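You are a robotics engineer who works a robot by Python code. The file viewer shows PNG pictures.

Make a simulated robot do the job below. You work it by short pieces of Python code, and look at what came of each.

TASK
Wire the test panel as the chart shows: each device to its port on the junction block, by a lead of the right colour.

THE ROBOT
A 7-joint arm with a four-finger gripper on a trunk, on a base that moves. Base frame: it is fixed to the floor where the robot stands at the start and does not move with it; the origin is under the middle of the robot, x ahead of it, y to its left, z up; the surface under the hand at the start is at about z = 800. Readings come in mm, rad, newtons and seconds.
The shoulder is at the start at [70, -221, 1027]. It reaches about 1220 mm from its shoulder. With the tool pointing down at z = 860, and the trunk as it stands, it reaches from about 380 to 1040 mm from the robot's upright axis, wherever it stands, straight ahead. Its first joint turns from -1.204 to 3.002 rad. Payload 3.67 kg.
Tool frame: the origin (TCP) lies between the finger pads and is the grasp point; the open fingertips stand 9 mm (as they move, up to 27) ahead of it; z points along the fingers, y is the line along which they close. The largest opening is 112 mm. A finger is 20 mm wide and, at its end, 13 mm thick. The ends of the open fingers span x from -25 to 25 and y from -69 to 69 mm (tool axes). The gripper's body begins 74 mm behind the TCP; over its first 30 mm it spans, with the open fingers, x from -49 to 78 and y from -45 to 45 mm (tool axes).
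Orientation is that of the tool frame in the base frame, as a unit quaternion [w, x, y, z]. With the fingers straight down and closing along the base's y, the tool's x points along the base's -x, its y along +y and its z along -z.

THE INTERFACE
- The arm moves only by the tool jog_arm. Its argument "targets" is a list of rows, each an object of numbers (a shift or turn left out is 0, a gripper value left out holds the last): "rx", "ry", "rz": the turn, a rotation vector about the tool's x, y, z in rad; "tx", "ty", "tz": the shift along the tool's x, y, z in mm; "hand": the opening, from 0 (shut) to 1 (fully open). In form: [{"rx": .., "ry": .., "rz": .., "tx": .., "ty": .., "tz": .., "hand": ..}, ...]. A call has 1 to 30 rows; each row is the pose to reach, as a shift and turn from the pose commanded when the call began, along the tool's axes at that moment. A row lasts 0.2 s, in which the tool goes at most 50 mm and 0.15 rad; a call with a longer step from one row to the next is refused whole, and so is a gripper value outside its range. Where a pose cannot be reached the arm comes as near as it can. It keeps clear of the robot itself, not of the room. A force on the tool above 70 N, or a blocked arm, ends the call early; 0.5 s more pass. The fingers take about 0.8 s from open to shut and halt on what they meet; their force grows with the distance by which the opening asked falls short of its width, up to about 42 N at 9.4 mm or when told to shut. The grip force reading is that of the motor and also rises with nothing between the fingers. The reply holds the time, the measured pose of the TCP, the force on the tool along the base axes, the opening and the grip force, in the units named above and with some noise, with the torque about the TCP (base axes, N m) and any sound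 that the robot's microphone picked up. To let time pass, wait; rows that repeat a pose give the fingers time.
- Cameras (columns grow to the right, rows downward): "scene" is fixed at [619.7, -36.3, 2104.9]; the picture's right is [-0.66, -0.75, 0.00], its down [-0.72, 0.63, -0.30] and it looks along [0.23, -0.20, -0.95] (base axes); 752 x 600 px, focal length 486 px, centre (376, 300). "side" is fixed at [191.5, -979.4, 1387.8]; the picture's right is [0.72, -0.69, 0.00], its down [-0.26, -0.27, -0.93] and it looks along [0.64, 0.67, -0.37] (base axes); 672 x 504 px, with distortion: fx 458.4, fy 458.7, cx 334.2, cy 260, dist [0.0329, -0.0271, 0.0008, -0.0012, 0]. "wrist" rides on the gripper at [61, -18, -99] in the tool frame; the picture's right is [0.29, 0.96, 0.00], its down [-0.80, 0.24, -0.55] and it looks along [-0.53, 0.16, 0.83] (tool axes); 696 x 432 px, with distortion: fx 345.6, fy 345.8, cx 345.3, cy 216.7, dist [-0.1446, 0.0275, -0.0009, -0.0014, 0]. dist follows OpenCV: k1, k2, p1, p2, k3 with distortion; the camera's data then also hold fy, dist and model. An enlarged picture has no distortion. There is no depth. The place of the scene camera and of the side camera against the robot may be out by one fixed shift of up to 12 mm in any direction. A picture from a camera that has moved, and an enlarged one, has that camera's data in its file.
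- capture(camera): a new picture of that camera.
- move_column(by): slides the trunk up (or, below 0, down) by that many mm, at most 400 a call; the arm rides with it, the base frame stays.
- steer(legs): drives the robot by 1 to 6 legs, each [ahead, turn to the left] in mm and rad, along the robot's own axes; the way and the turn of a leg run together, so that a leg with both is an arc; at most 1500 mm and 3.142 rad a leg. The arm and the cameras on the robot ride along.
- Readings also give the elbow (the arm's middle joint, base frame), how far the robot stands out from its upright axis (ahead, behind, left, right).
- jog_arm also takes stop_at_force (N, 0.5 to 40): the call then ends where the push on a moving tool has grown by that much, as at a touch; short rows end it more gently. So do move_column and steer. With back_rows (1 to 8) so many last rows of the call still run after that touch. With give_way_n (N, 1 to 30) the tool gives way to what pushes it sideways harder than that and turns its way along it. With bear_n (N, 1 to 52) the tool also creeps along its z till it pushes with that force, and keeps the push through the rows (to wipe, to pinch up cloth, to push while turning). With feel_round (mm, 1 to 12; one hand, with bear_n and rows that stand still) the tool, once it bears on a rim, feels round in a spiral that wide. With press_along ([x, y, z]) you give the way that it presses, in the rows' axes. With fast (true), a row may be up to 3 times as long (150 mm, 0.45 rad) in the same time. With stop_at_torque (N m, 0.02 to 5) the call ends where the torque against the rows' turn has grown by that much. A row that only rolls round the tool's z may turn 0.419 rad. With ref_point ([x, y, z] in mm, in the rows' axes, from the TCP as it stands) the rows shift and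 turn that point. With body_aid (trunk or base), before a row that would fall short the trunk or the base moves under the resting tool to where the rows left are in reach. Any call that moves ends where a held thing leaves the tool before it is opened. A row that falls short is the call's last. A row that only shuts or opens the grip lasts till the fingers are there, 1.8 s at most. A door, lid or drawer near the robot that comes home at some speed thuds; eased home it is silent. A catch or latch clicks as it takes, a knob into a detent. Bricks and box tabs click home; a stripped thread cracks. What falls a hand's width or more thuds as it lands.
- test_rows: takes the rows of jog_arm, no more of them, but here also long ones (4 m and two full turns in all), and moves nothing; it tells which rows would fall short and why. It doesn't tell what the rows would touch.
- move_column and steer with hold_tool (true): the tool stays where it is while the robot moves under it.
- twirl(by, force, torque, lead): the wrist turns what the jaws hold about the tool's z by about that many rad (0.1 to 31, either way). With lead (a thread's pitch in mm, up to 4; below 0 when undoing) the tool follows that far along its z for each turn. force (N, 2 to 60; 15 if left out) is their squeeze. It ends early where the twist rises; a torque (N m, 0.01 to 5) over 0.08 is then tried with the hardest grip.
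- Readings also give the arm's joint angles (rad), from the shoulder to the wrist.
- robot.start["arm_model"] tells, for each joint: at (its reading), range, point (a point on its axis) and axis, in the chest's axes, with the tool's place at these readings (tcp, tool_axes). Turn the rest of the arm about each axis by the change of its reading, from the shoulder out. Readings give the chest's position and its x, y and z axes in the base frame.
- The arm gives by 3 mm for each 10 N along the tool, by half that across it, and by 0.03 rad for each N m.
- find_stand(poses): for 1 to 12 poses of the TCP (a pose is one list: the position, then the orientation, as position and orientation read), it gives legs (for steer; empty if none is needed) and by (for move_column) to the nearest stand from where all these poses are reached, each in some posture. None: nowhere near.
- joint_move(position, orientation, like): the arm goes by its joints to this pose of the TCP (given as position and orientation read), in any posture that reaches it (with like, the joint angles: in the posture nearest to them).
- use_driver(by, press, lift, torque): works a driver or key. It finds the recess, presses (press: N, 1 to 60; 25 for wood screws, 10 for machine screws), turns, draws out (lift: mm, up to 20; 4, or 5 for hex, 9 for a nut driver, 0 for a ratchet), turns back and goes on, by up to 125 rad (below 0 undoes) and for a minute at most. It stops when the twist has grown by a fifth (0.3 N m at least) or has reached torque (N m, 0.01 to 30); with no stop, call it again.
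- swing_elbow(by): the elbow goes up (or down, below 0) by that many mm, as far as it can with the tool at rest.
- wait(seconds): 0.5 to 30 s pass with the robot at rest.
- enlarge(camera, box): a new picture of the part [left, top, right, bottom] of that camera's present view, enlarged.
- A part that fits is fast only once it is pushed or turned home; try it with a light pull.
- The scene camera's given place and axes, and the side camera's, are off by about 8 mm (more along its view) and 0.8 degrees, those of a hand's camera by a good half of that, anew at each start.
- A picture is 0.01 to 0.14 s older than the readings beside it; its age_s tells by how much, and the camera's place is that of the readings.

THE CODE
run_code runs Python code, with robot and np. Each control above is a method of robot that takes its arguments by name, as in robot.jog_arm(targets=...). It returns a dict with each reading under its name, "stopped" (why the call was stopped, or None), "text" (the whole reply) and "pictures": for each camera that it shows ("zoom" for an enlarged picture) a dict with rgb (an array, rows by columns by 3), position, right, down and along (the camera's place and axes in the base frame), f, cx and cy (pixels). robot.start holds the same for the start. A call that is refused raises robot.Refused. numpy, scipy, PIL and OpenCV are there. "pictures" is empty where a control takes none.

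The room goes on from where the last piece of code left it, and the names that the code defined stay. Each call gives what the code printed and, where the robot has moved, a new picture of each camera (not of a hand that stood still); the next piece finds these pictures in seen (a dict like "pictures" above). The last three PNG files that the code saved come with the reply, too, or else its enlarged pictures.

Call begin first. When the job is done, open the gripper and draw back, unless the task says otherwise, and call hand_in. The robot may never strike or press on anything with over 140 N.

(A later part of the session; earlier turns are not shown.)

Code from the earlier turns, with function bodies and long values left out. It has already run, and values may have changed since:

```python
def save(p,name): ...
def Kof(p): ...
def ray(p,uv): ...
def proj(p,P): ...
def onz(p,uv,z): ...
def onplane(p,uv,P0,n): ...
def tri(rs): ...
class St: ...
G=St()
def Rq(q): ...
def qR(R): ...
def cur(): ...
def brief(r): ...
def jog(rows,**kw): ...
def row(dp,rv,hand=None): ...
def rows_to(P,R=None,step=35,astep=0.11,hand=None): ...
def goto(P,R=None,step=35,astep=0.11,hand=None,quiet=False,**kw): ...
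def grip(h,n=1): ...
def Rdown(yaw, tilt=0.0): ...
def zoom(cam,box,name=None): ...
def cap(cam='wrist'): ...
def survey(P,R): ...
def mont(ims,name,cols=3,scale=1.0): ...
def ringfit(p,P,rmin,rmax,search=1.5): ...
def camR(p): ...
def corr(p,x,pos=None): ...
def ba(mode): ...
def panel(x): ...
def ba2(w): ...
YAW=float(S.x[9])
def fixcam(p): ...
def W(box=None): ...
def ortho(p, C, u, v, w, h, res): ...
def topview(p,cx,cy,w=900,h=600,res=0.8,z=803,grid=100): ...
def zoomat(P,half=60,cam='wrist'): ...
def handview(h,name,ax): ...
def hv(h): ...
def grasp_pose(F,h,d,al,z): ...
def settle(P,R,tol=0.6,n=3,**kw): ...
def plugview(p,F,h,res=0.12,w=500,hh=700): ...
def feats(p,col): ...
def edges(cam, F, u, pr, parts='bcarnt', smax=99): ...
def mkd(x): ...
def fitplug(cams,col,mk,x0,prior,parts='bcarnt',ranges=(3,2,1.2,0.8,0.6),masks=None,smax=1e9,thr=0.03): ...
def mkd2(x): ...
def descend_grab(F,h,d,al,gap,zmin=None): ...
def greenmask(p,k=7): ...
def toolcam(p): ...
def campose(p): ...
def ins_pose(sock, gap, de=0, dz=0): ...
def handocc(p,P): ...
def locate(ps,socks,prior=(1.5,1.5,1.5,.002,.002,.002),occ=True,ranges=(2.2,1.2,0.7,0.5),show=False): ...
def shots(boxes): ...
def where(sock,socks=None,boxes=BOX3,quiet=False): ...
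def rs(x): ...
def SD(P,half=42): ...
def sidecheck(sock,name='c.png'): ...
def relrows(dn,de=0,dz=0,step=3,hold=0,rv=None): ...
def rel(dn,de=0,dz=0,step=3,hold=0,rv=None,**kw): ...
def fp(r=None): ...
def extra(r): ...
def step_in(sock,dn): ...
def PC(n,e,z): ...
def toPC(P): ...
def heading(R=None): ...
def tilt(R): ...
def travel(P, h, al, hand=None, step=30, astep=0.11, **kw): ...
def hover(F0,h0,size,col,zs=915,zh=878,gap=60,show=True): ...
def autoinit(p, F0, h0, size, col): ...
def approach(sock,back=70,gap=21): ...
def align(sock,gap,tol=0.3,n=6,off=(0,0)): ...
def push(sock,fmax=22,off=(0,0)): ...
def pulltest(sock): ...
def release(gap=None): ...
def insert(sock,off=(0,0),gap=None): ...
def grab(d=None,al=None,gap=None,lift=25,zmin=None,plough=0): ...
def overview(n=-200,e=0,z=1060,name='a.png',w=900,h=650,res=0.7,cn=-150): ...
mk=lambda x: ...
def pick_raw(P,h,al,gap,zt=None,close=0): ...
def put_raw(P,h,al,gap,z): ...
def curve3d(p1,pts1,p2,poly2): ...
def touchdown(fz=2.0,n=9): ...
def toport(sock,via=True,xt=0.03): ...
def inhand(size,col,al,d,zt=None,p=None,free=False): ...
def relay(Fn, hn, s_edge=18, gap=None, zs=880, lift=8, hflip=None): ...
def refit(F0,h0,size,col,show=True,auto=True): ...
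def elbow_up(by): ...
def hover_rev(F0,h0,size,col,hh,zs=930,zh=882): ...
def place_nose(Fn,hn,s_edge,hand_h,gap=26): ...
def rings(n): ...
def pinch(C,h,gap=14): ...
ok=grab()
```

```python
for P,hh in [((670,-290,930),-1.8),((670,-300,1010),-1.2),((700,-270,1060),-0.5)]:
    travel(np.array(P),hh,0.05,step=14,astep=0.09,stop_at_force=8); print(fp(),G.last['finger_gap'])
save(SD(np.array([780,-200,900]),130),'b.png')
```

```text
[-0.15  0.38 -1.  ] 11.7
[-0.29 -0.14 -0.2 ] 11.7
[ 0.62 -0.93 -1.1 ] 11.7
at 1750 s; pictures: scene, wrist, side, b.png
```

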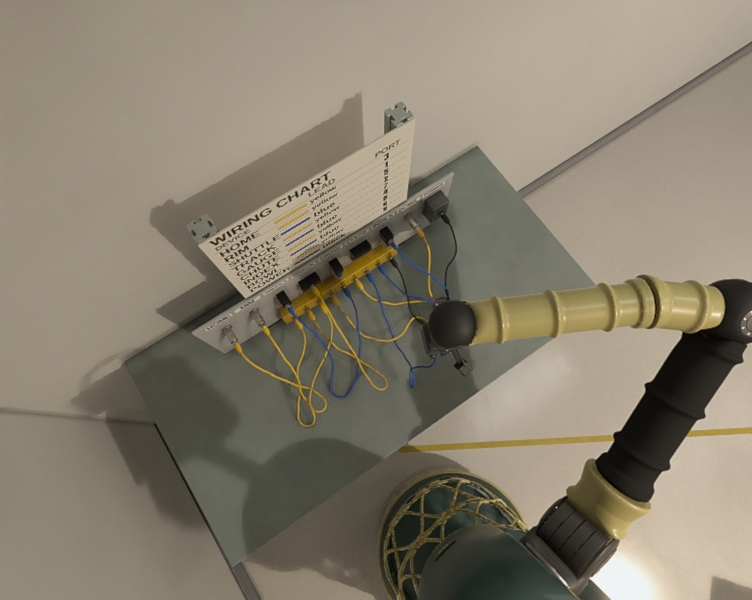

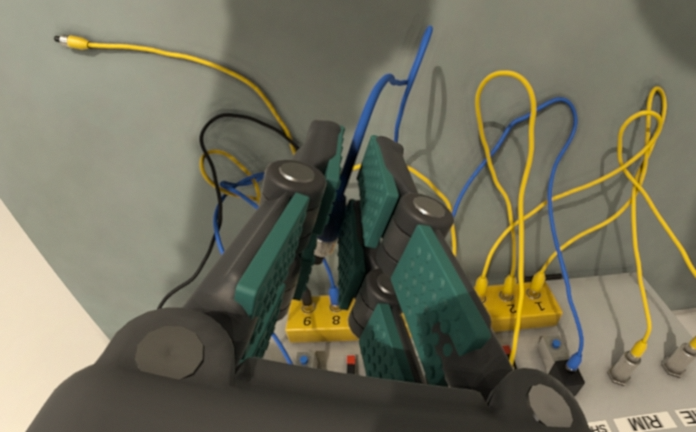

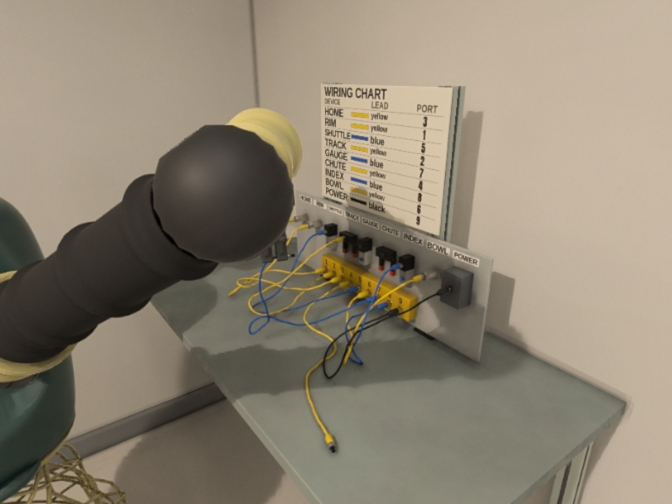

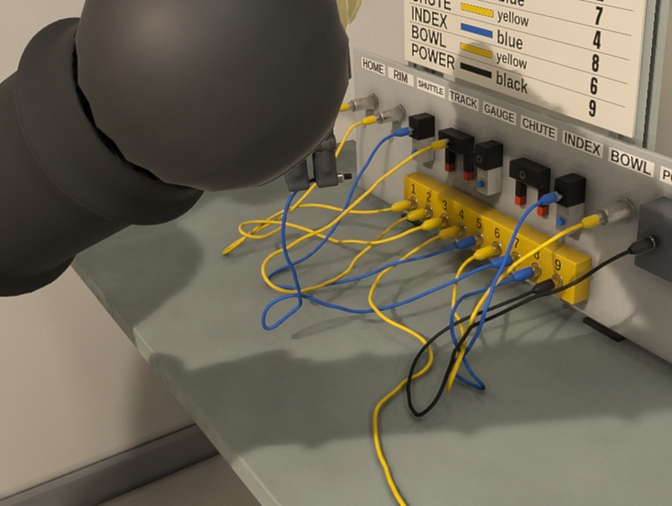

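```python
travel(PC(-170,0,1040),YAW,0.05,step=14,astep=0.09,stop_at_force=8); print(fp())
e=approach('GAUGE'); print(e); sidecheck('GAUGE','c.png')
```

```text
[-0.31  0.06 -0.8 ]
ring n, tip e, tip z: [-20.95   1.22  -0.1 ] dir [0.006, 0.001] corr [-0.03  0.37  0.06] {'CHUTE': 55}
[-20.95   1.22  -0.1 ]
at 1763 s; pictures: scene, wrist, side, c.png
```

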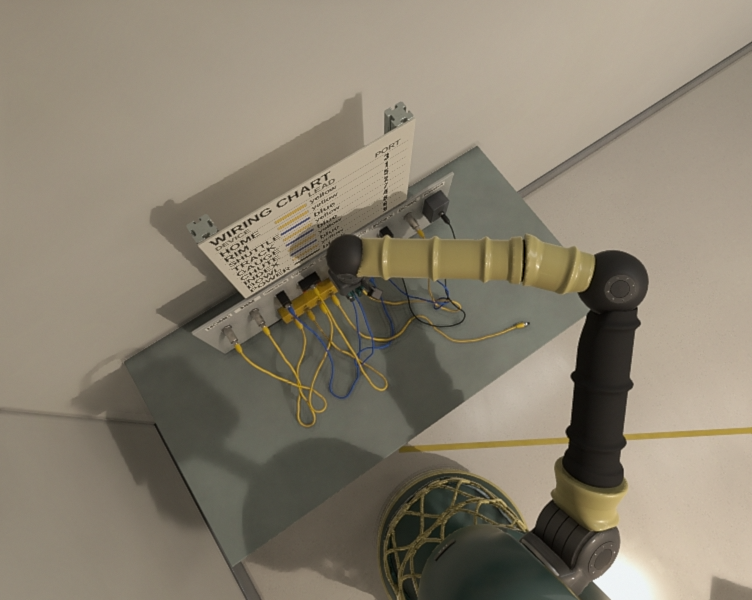

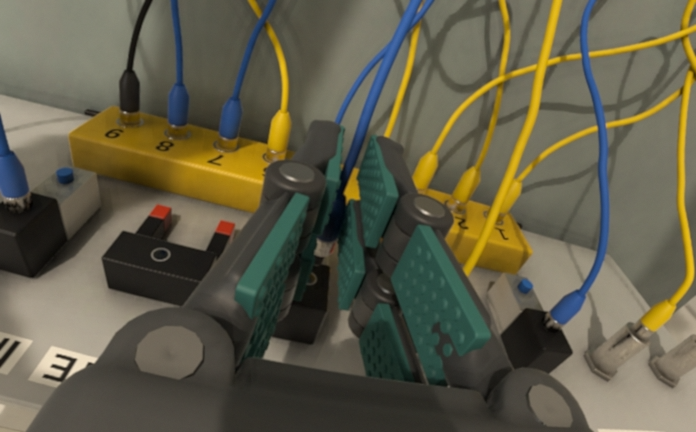

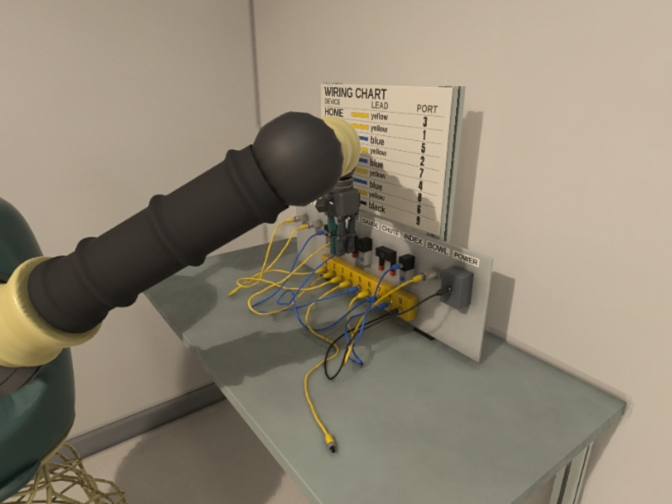

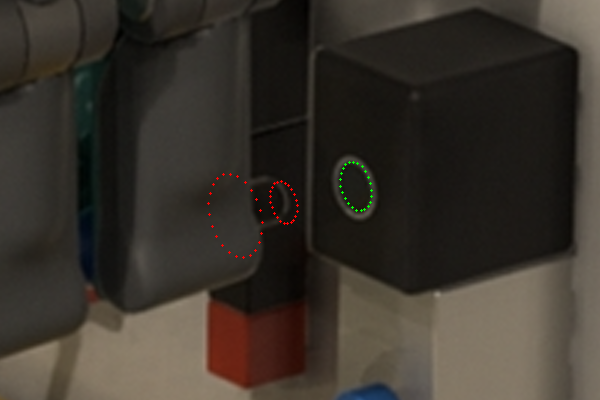

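```python
insert('GAUGE'); print(G.done)
```

```text
aligned [-11.89  -0.27   0.11]
F [-0.3 -0.1 -0.1] e [-8.5 -0.1  0.4] 
F [-2.6  1.6 -2.1] e [-5.7 -0.1 -1. ] 
F [-6.4 -1.5 -0.8] e [-4.9  0.2 -0.4] 
F [-10.3   0.4  -0.9] e [-3.   0.2 -0.6] 
F [-9.6 -1.1  0.5] e [ 0.8 -0.  -0.8] ['heard: snap']
F [-9.6 -1.1  0.5] e [ 0.8 -0.  -0.8] ['heard: snap']
pull [4.37 1.32 1.2 ] moved -0.11 ring 0.73 []
['6', 'BOWL', '1', 'RIM', '9', '8', 'POWER', '7', '4', 'INDEX', '5', '2', '3', 'HOME', 'TRACK', 'SHUTTLE', 'GAUGE']
at 1780 s; pictures: scene, wrist, side, c.png
```

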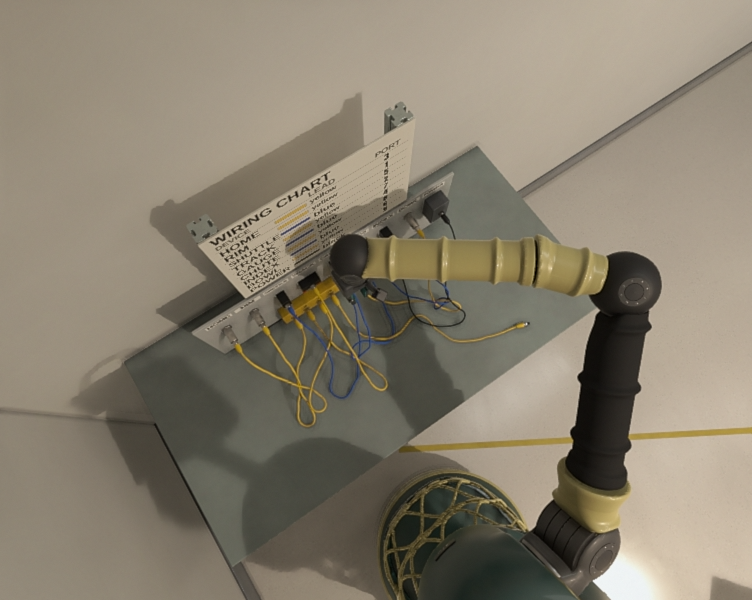

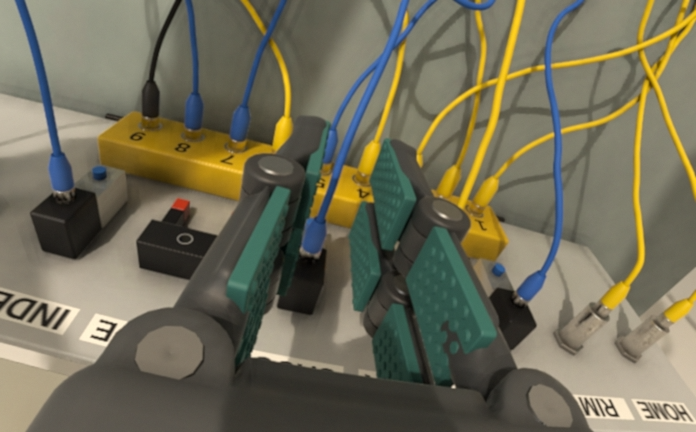

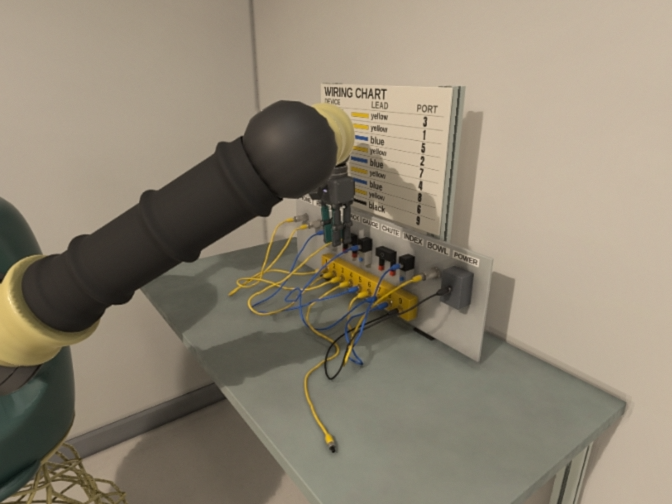

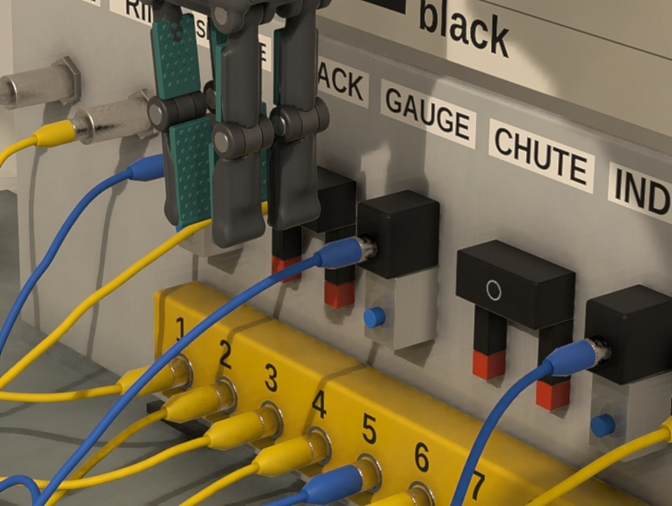

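```python
travel(PC(-150,0,1080),YAW,0.05,step=15,stop_at_force=8)
travel(np.array([640,-450,1050]),-1.0,0.05,hand=60/112); print(G.last['joint angles'],G.last['elbow'])
travel(np.array([615,-523,950]),-2.03,0.05); print(G.last['joint angles'],G.last['elbow'])
hover(np.array([598,-556]),-2.03,'S','y')
```

```text
[2.707, 1.438, 0.944, 2.204, -1.211, -1.899, 1.777] [290.3, -733.4, 1103.7]
[2.611, 1.682, 0.93, 2.222, -1.426, -1.983, 2.625] [234.9, -738.8, 990.3]
plug [ 600.2  -551.34  806.  ] heading -2.038 (48, 62, 0.143) J [2.538, 1.731, 0.859, 2.267, -1.539, -1.894, 2.615]
at 1793 s; pictures: scene, wrist, side, c.png
```

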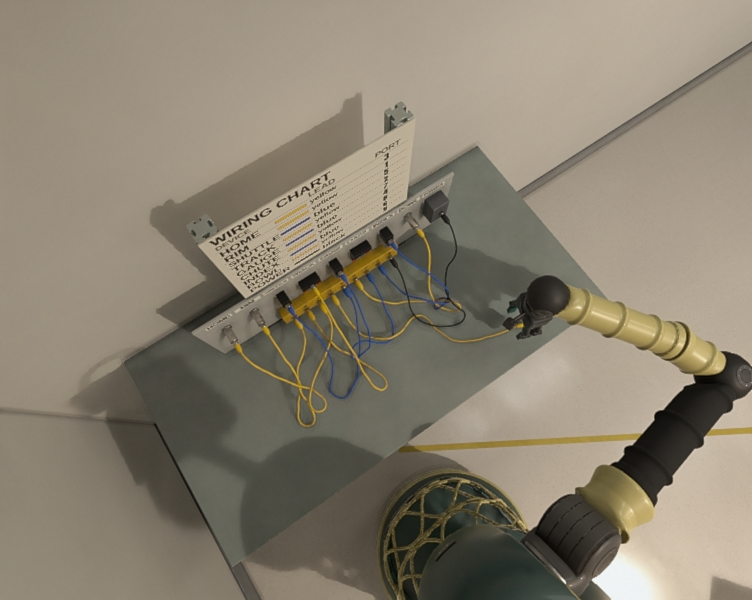

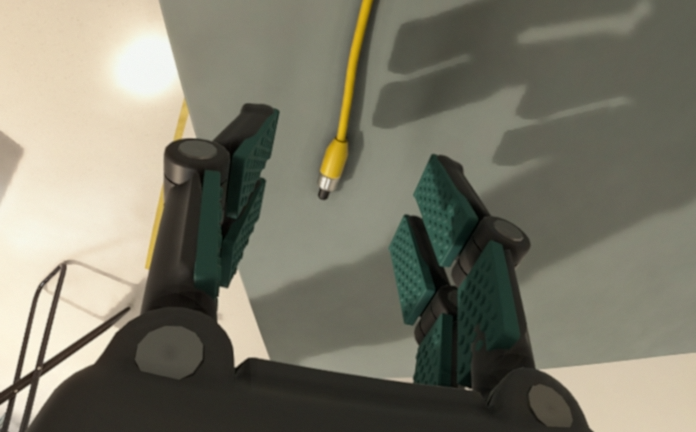

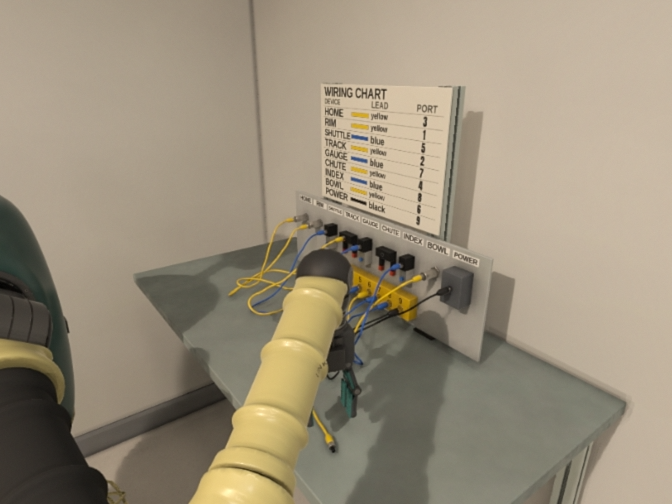

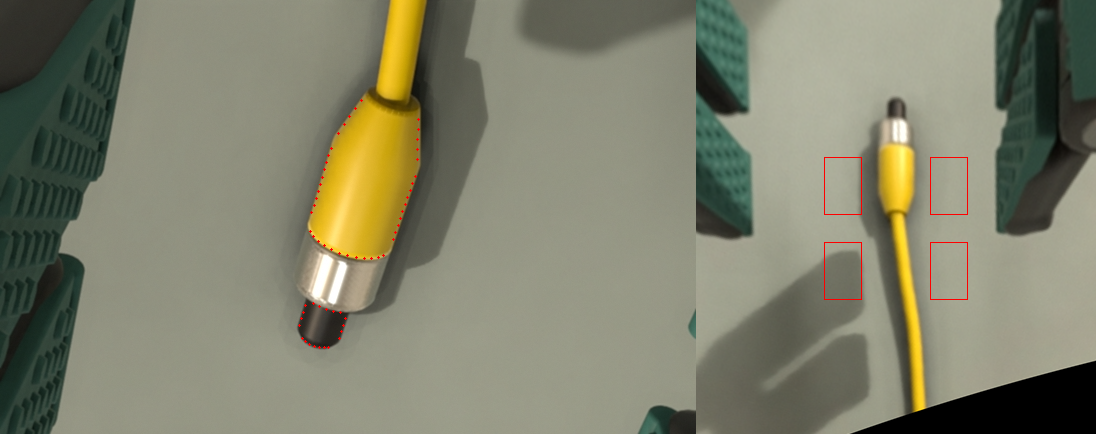

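```python
travel(cur()[0]+[0,0,25],G.h,0.05,step=12)
elbow_up(250)
hover(G.plug[0],G.plug[1],'S','y',zs=900); print(G.last['elbow'])
ok=grab(); print(ok,G.Ft,G.ut,G.last['joint angles'],G.last['elbow'])
```

```text
elbow [206.6, -743.3, 1029.0] [1.979, 1.691, 1.379, 2.271, -1.501, -1.81, 2.613] ['out of reach, approached as far as the arm can: row 1']
plug [ 599.96 -550.68  806.  ] heading -2.04 (54, 62, 0.14) J [1.955, 1.691, 1.34, 2.271, -1.531, -1.763, 2.62]
[206.1, -740.5, 1027.8]
touch [ 0.64  0.21 -0.02] [-0.07 -0.13  2.04]
gap 11.8 42.0 []
inhand d 10.7 y 0.16 (28, 62, 0.12) F [-35.74   0.16  23.78]
True [-35.74   0.16  23.78] [-1.   -0.    0.05] [1.937, 1.698, 1.297, 2.278, -1.573, -1.714, 2.623] [206.0, -738.8, 1025.3]
at 1809 s; pictures: scene, wrist, side, c.png, a.png
```

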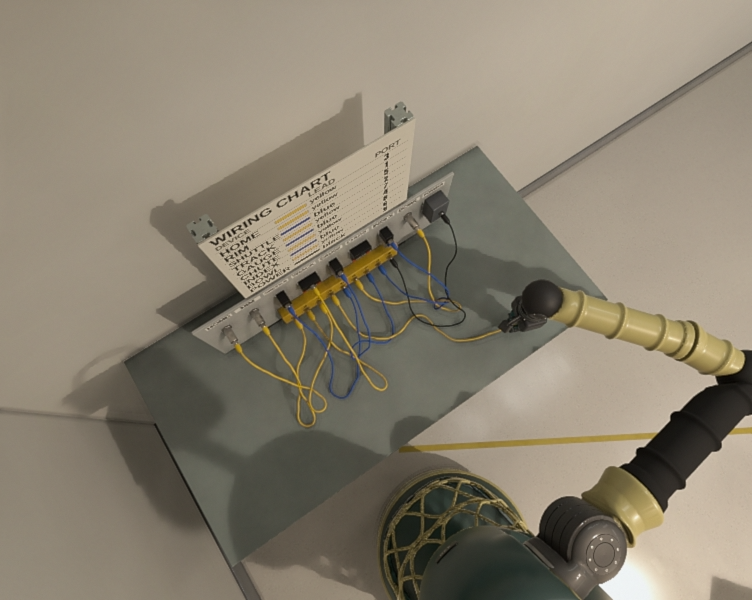

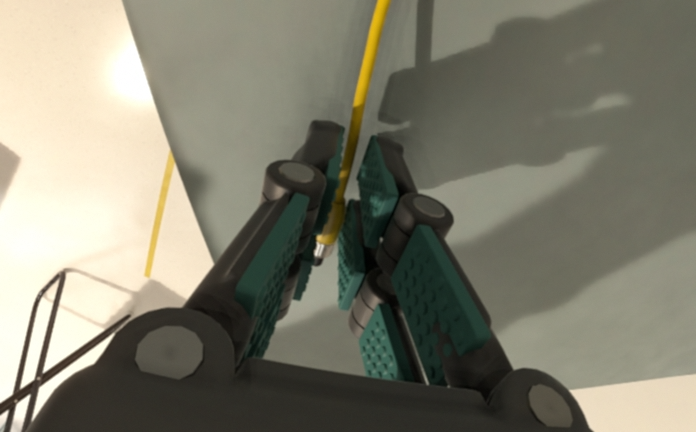

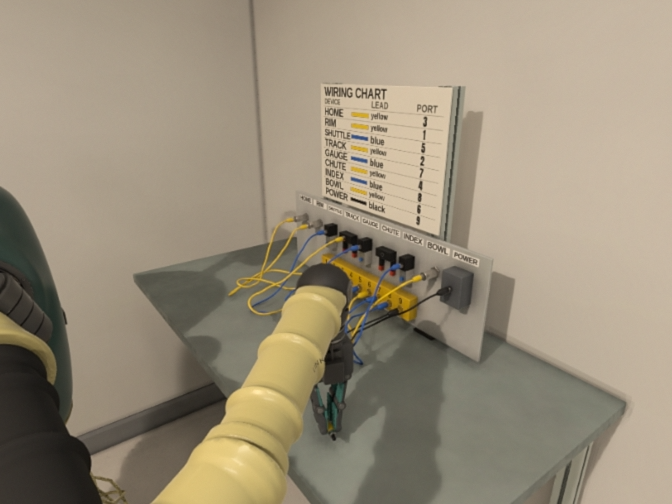

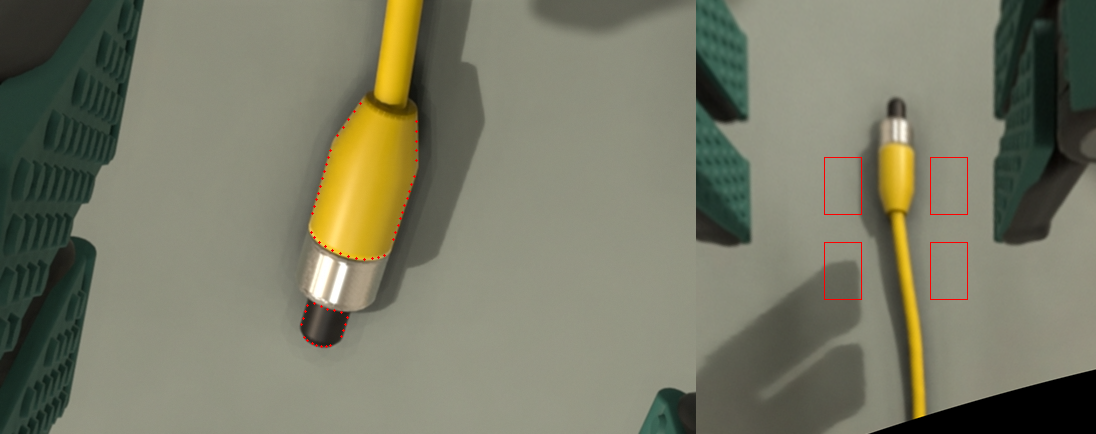

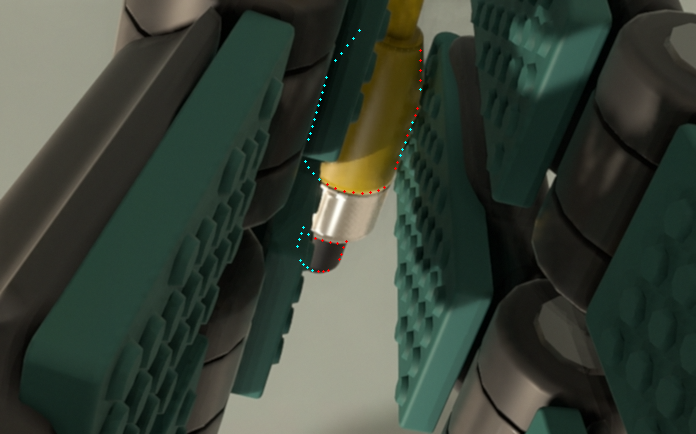

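```python
for P,hh in [((610,-440,900),-1.8),((620,-340,960),-1.3),((660,-290,1040),-0.6)]:
    travel(np.array(P),hh,0.05,step=14,astep=0.09,stop_at_force=8); print(fp(),G.last['finger_gap'],G.last['elbow'],G.last['joint angles'])
elbow_up(200)
save(SD(np.array([780,-290,900]),130),'b.png')
```

```text
[0.25 0.43 0.3 ] 11.8 [251.8, -738.9, 1047.4] [2.002, 1.595, 1.342, 2.386, -1.459, -1.758, 2.606]
[ 0.61 -0.83  0.2 ] 11.8 [357.9, -724.4, 1105.4] [2.0, 1.375, 1.461, 2.424, -1.319, -1.745, 2.354]
[-0.2  -0.83 -0.3 ] 11.8 [426.2, -693.6, 1155.0] [2.079, 1.203, 1.52, 2.3, -1.196, -1.773, 1.728]
elbow [335.4, -633.1, 1346.4] [2.906, 0.949, 0.536, 2.295, -1.011, -1.347, 1.511] []
at 1826 s; pictures: scene, wrist, side, b.png
```

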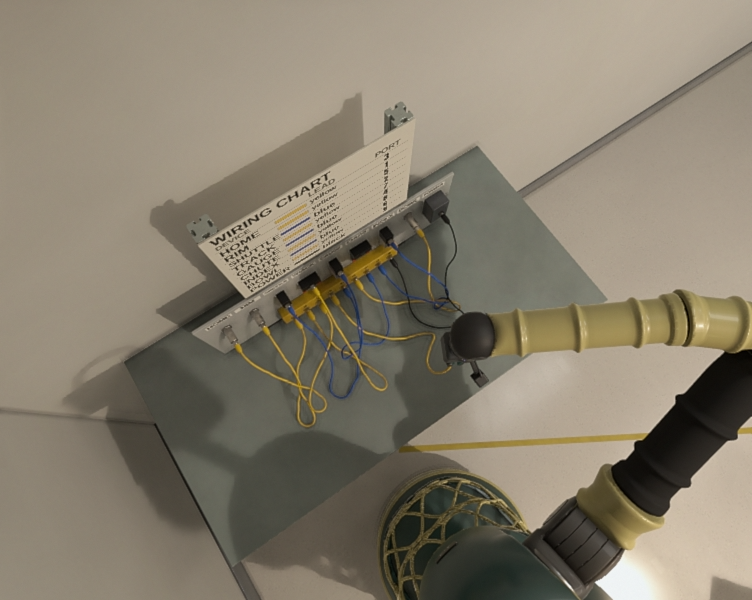

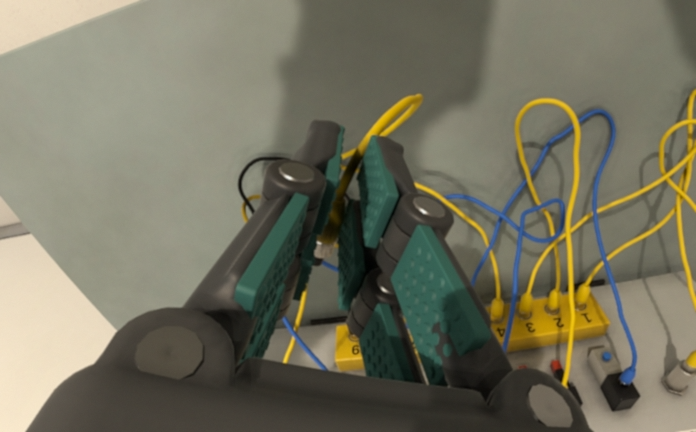

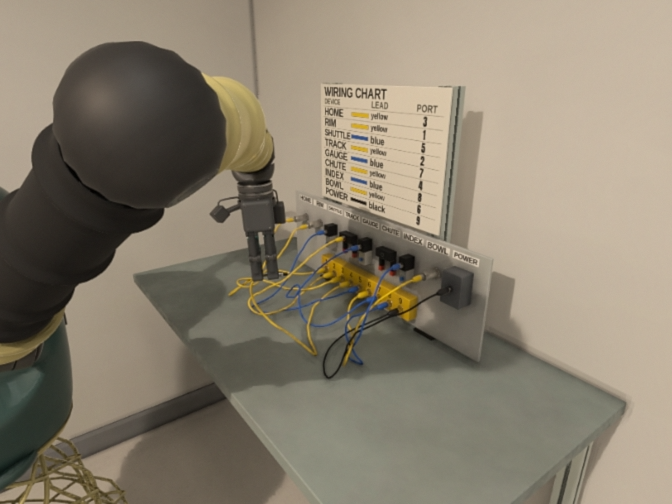

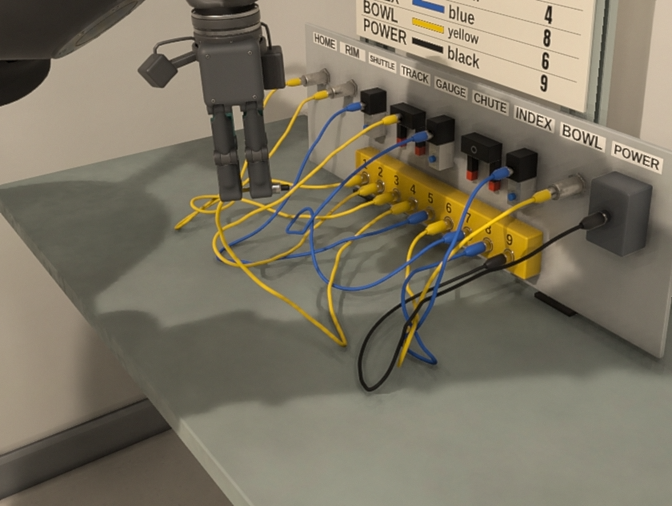

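```python
travel(PC(-170,-70,1040),YAW,0.05,step=14,astep=0.09,stop_at_force=8); print(fp(),G.last['elbow'])
e=approach('CHUTE'); print(e,G.last['elbow']); sidecheck('CHUTE','c.png')
```

```text
[0.04 0.51 0.1 ] [461.0, -602.0, 1323.4]
ring n, tip e, tip z: [-21.8   -0.85   0.64] dir [-0.002, 0.003] corr [0. 0. 0.] {}
[-21.8   -0.85   0.64] [533.0, -562.3, 1305.5]
at 1840 s; pictures: scene, wrist, side, c.png
```

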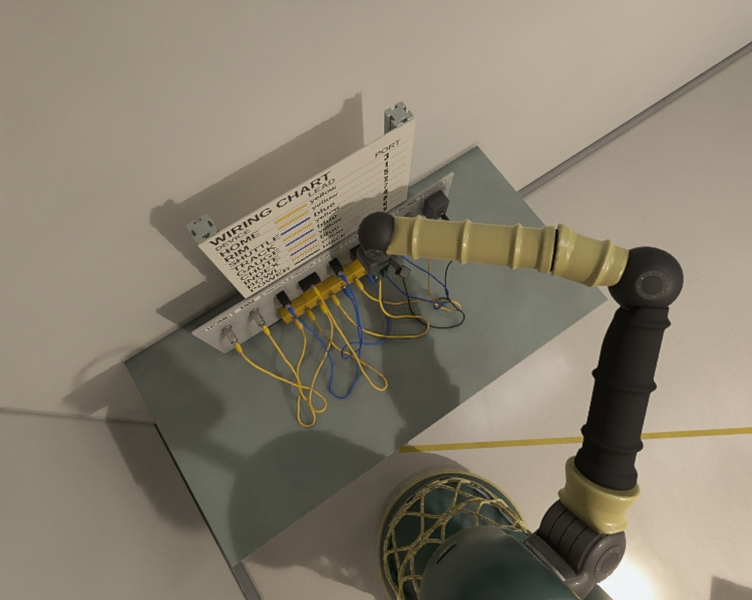

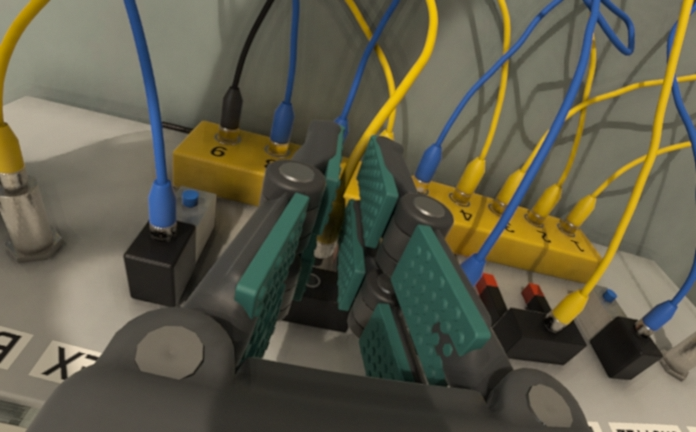

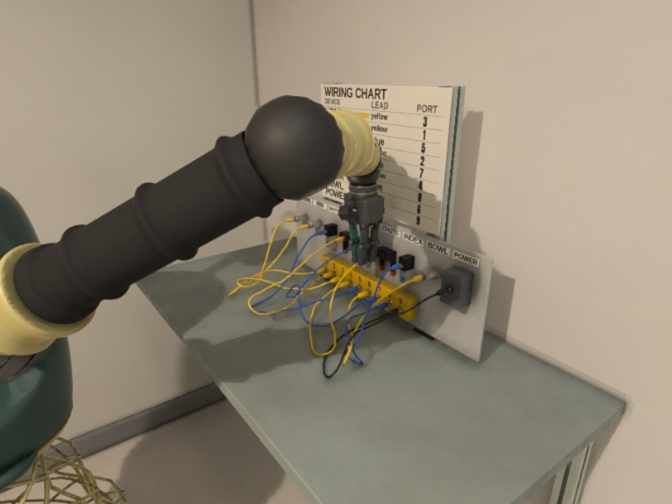

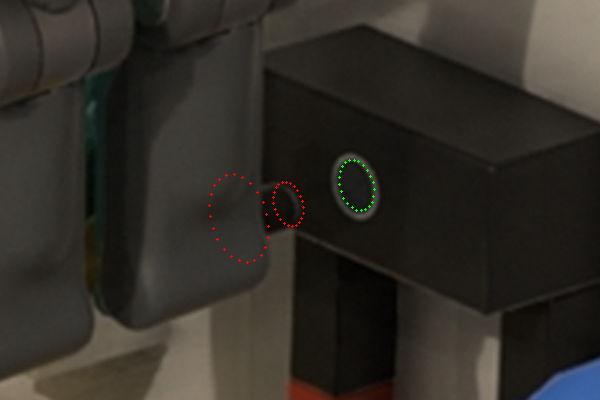

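```python
insert('CHUTE'); print(G.done)
```

```text
aligned [-11.1   -0.15  -0.21]
F [-0.5 -0.2 -0.2] e [-8.2  0.7  0.2] 
F [-3.2  0.3  0.8] e [-5.7  0.4 -0.5] 
F [-7.  -0.1  0.4] e [-3.9  0.4  0.1] 
F [-10.4  -2.2  -0.6] e [-3.6 -0.4  1.3] 
F [-8.1  0.9 -1.5] e [ 0.7  0.2 -0. ] ['heard: snap']
F [-8.1  0.9 -1.5] e [ 0.7  0.2 -0. ] ['heard: snap']
pull [ 4.11  1.28 -0.33] moved -0.24 ring 0.45 []
['6', 'BOWL', '1', 'RIM', '9', '8', 'POWER', '7', '4', 'INDEX', '5', '2', '3', 'HOME', 'TRACK', 'SHUTTLE', 'GAUGE', 'CHUTE']
at 1859 s; pictures: scene, wrist, side, c.png
```

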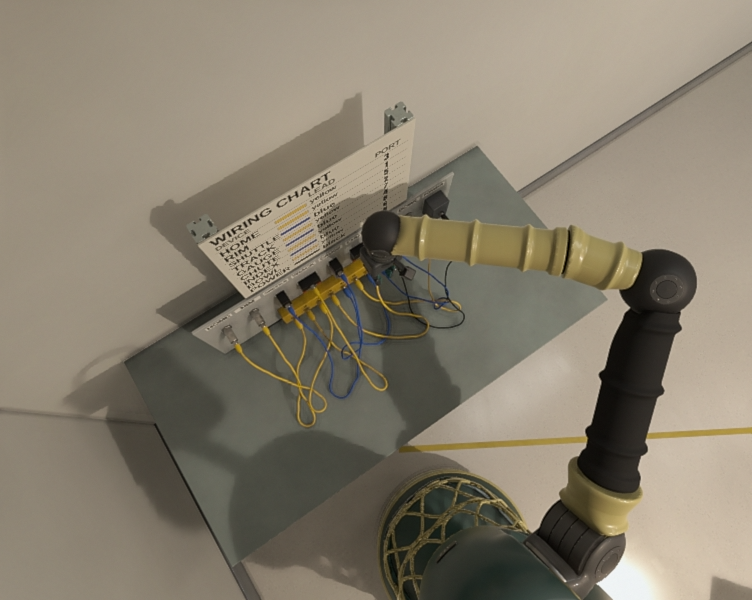

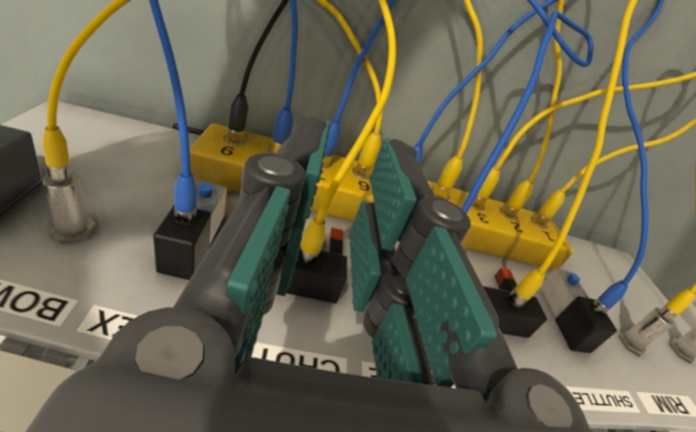

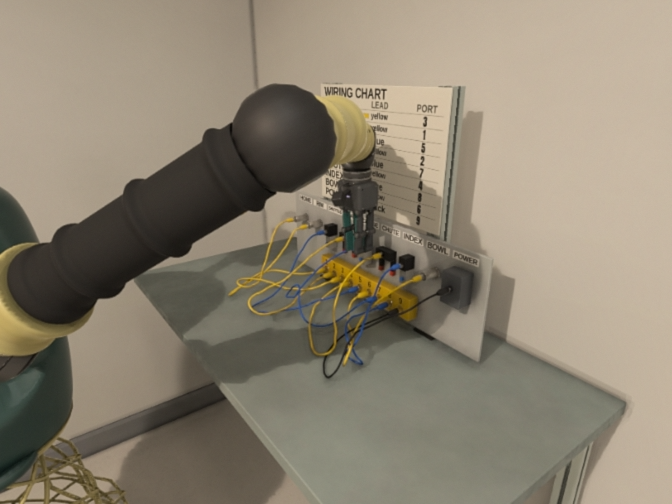

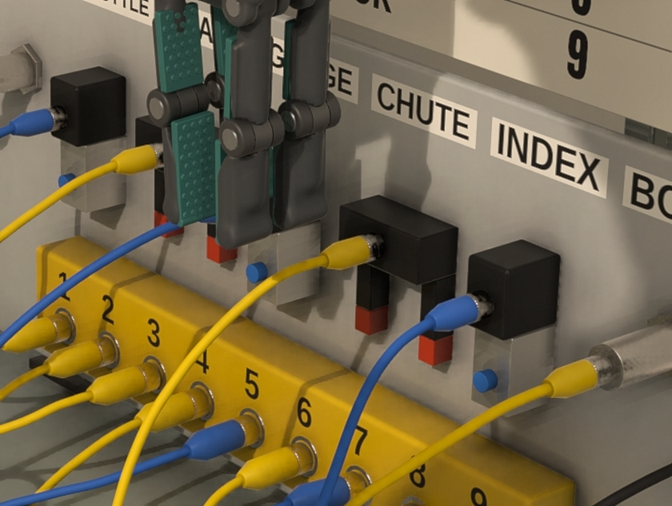

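```python
travel(PC(-150,-70,1090),YAW,0.05,step=15,stop_at_force=8)
travel(PC(-300,130,1130),YAW,-0.35,hand=1.0,step=20)
elbow_up(100)
G.last=robot.wait(seconds=2)
def Z(box): return robot.enlarge(camera='side',box=box)['pictures']['zoom']
save(Z([300,75,500,240]),'a.png')
save(Z([310,245,430,335]),'b.png')
save(Z([275,190,480,330]),'c.png')
```

```text
elbow [441.9, -362.2, 1502.0] [2.768, 0.314, 0.604, 1.878, -0.244, -1.4, 0.768] []
at 1871 s; pictures: scene, wrist, side, a.png, b.png, c.png
```

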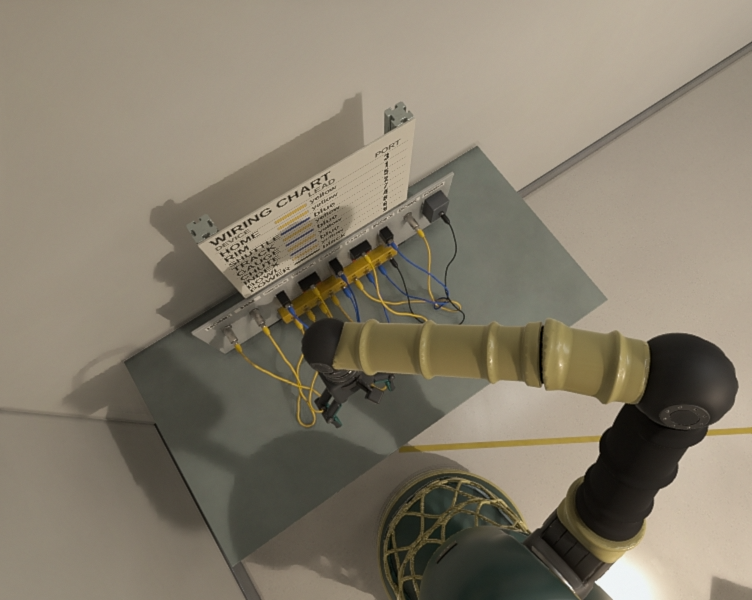

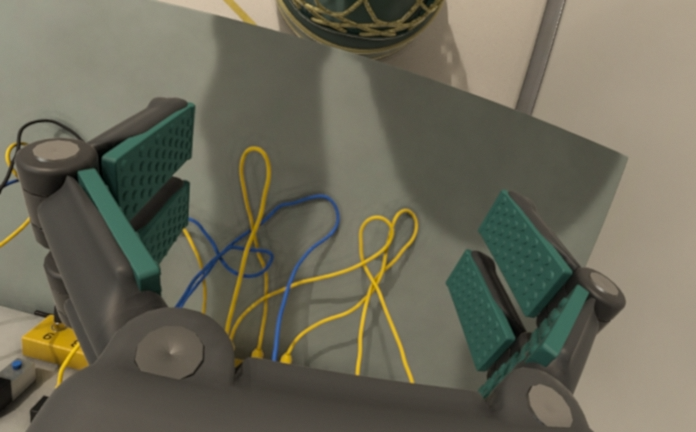

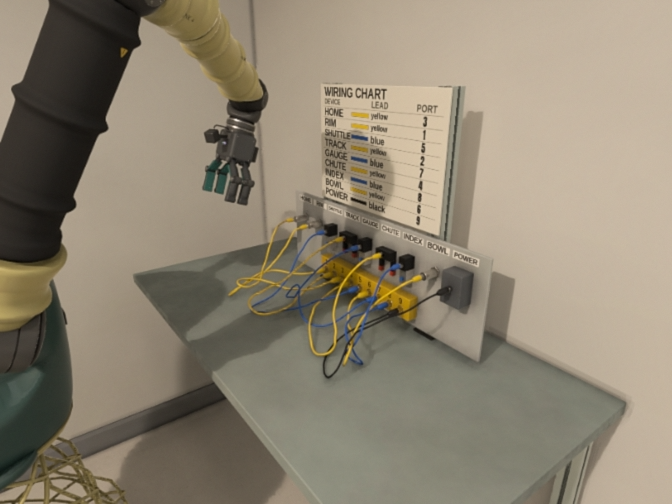

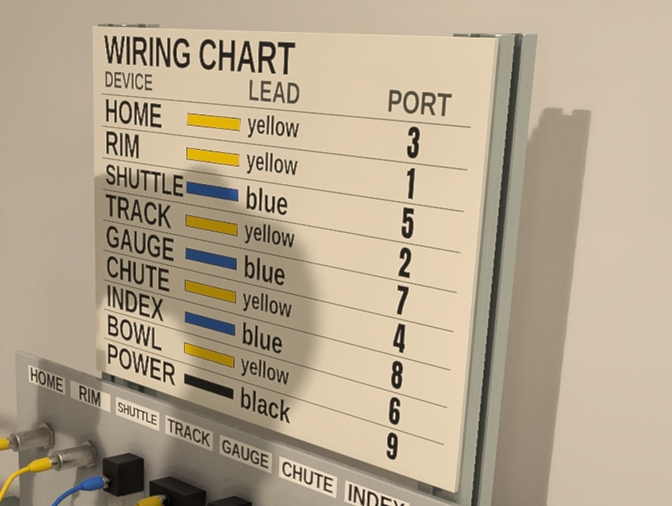

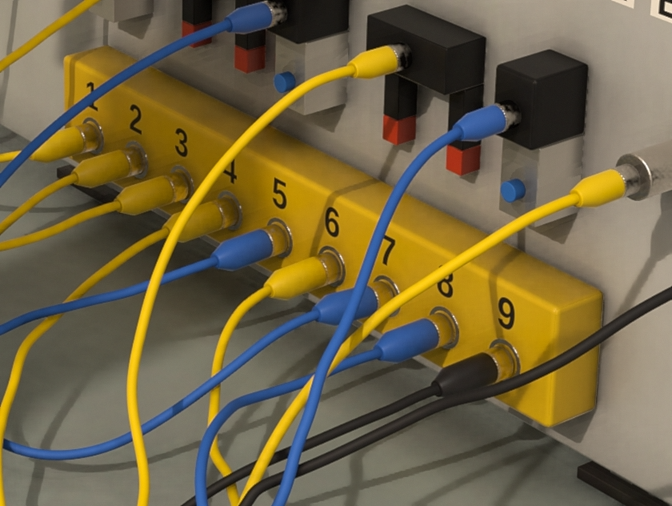

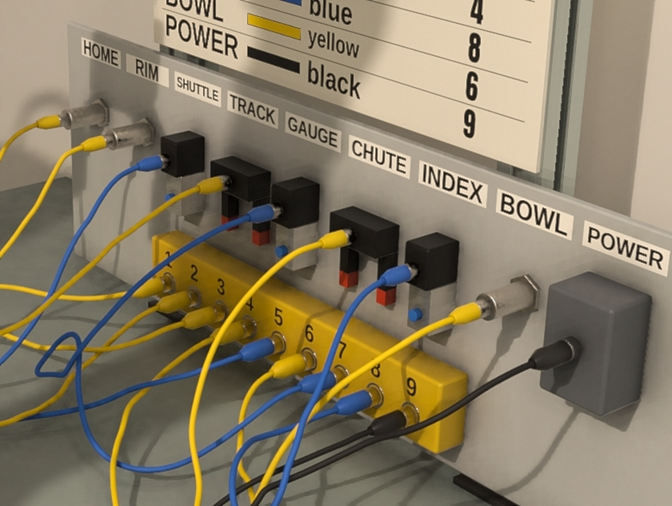

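```python
travel(np.array([620,120,1120]),YAW,0.0,hand=1.0,step=25)
G.last=robot.wait(seconds=3); print(G.last['finger_gap'],fp(),extra(G.last))
save(robot.enlarge(camera='scene',box=[205,255,425,435])['pictures']['zoom'],'a.png')
save(robot.enlarge(camera='scene',box=[320,195,520,365])['pictures']['zoom'],'b.png')
save(Z([220,205,400,340]),'c.png')
```

```text
111.9 [ 0.2  -0.07 -0.02] []
at 1876 s; pictures: scene, wrist, side, a.png, b.png, c.png
```

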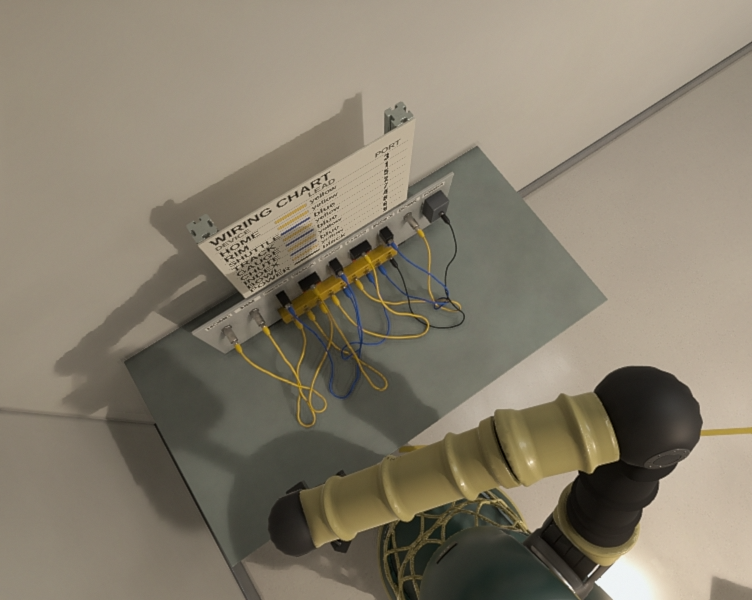

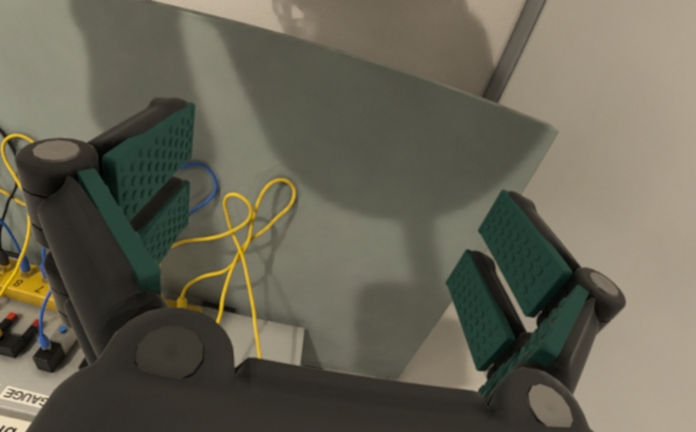

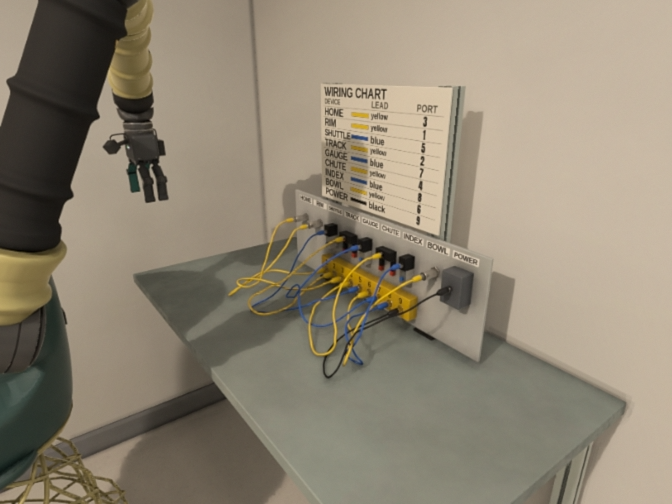

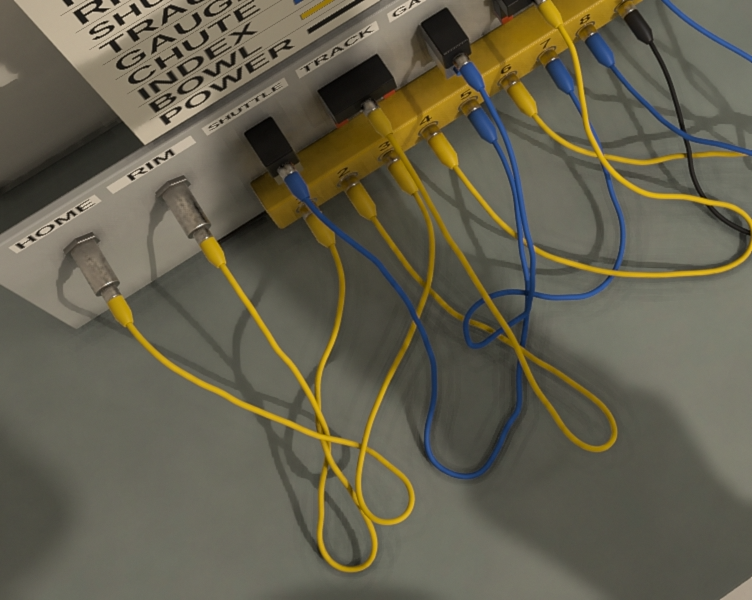

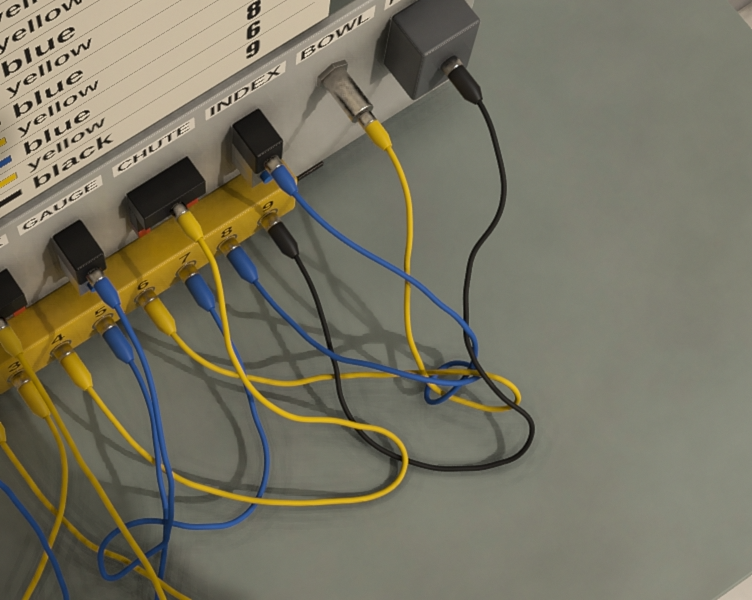

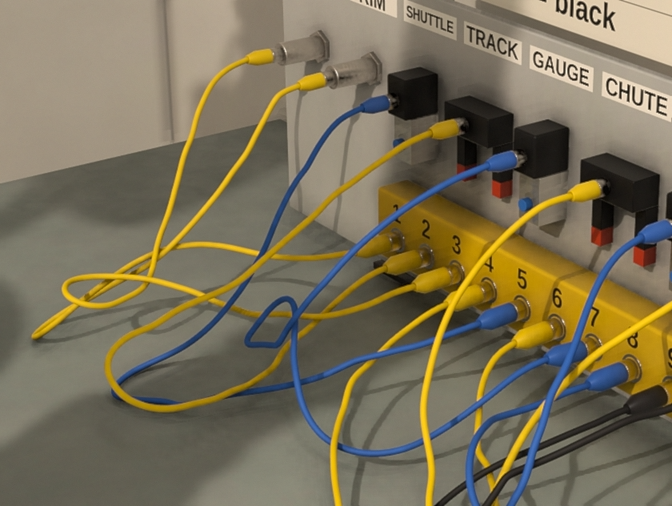

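Request:
hand_in()

```text
Handed in.
```

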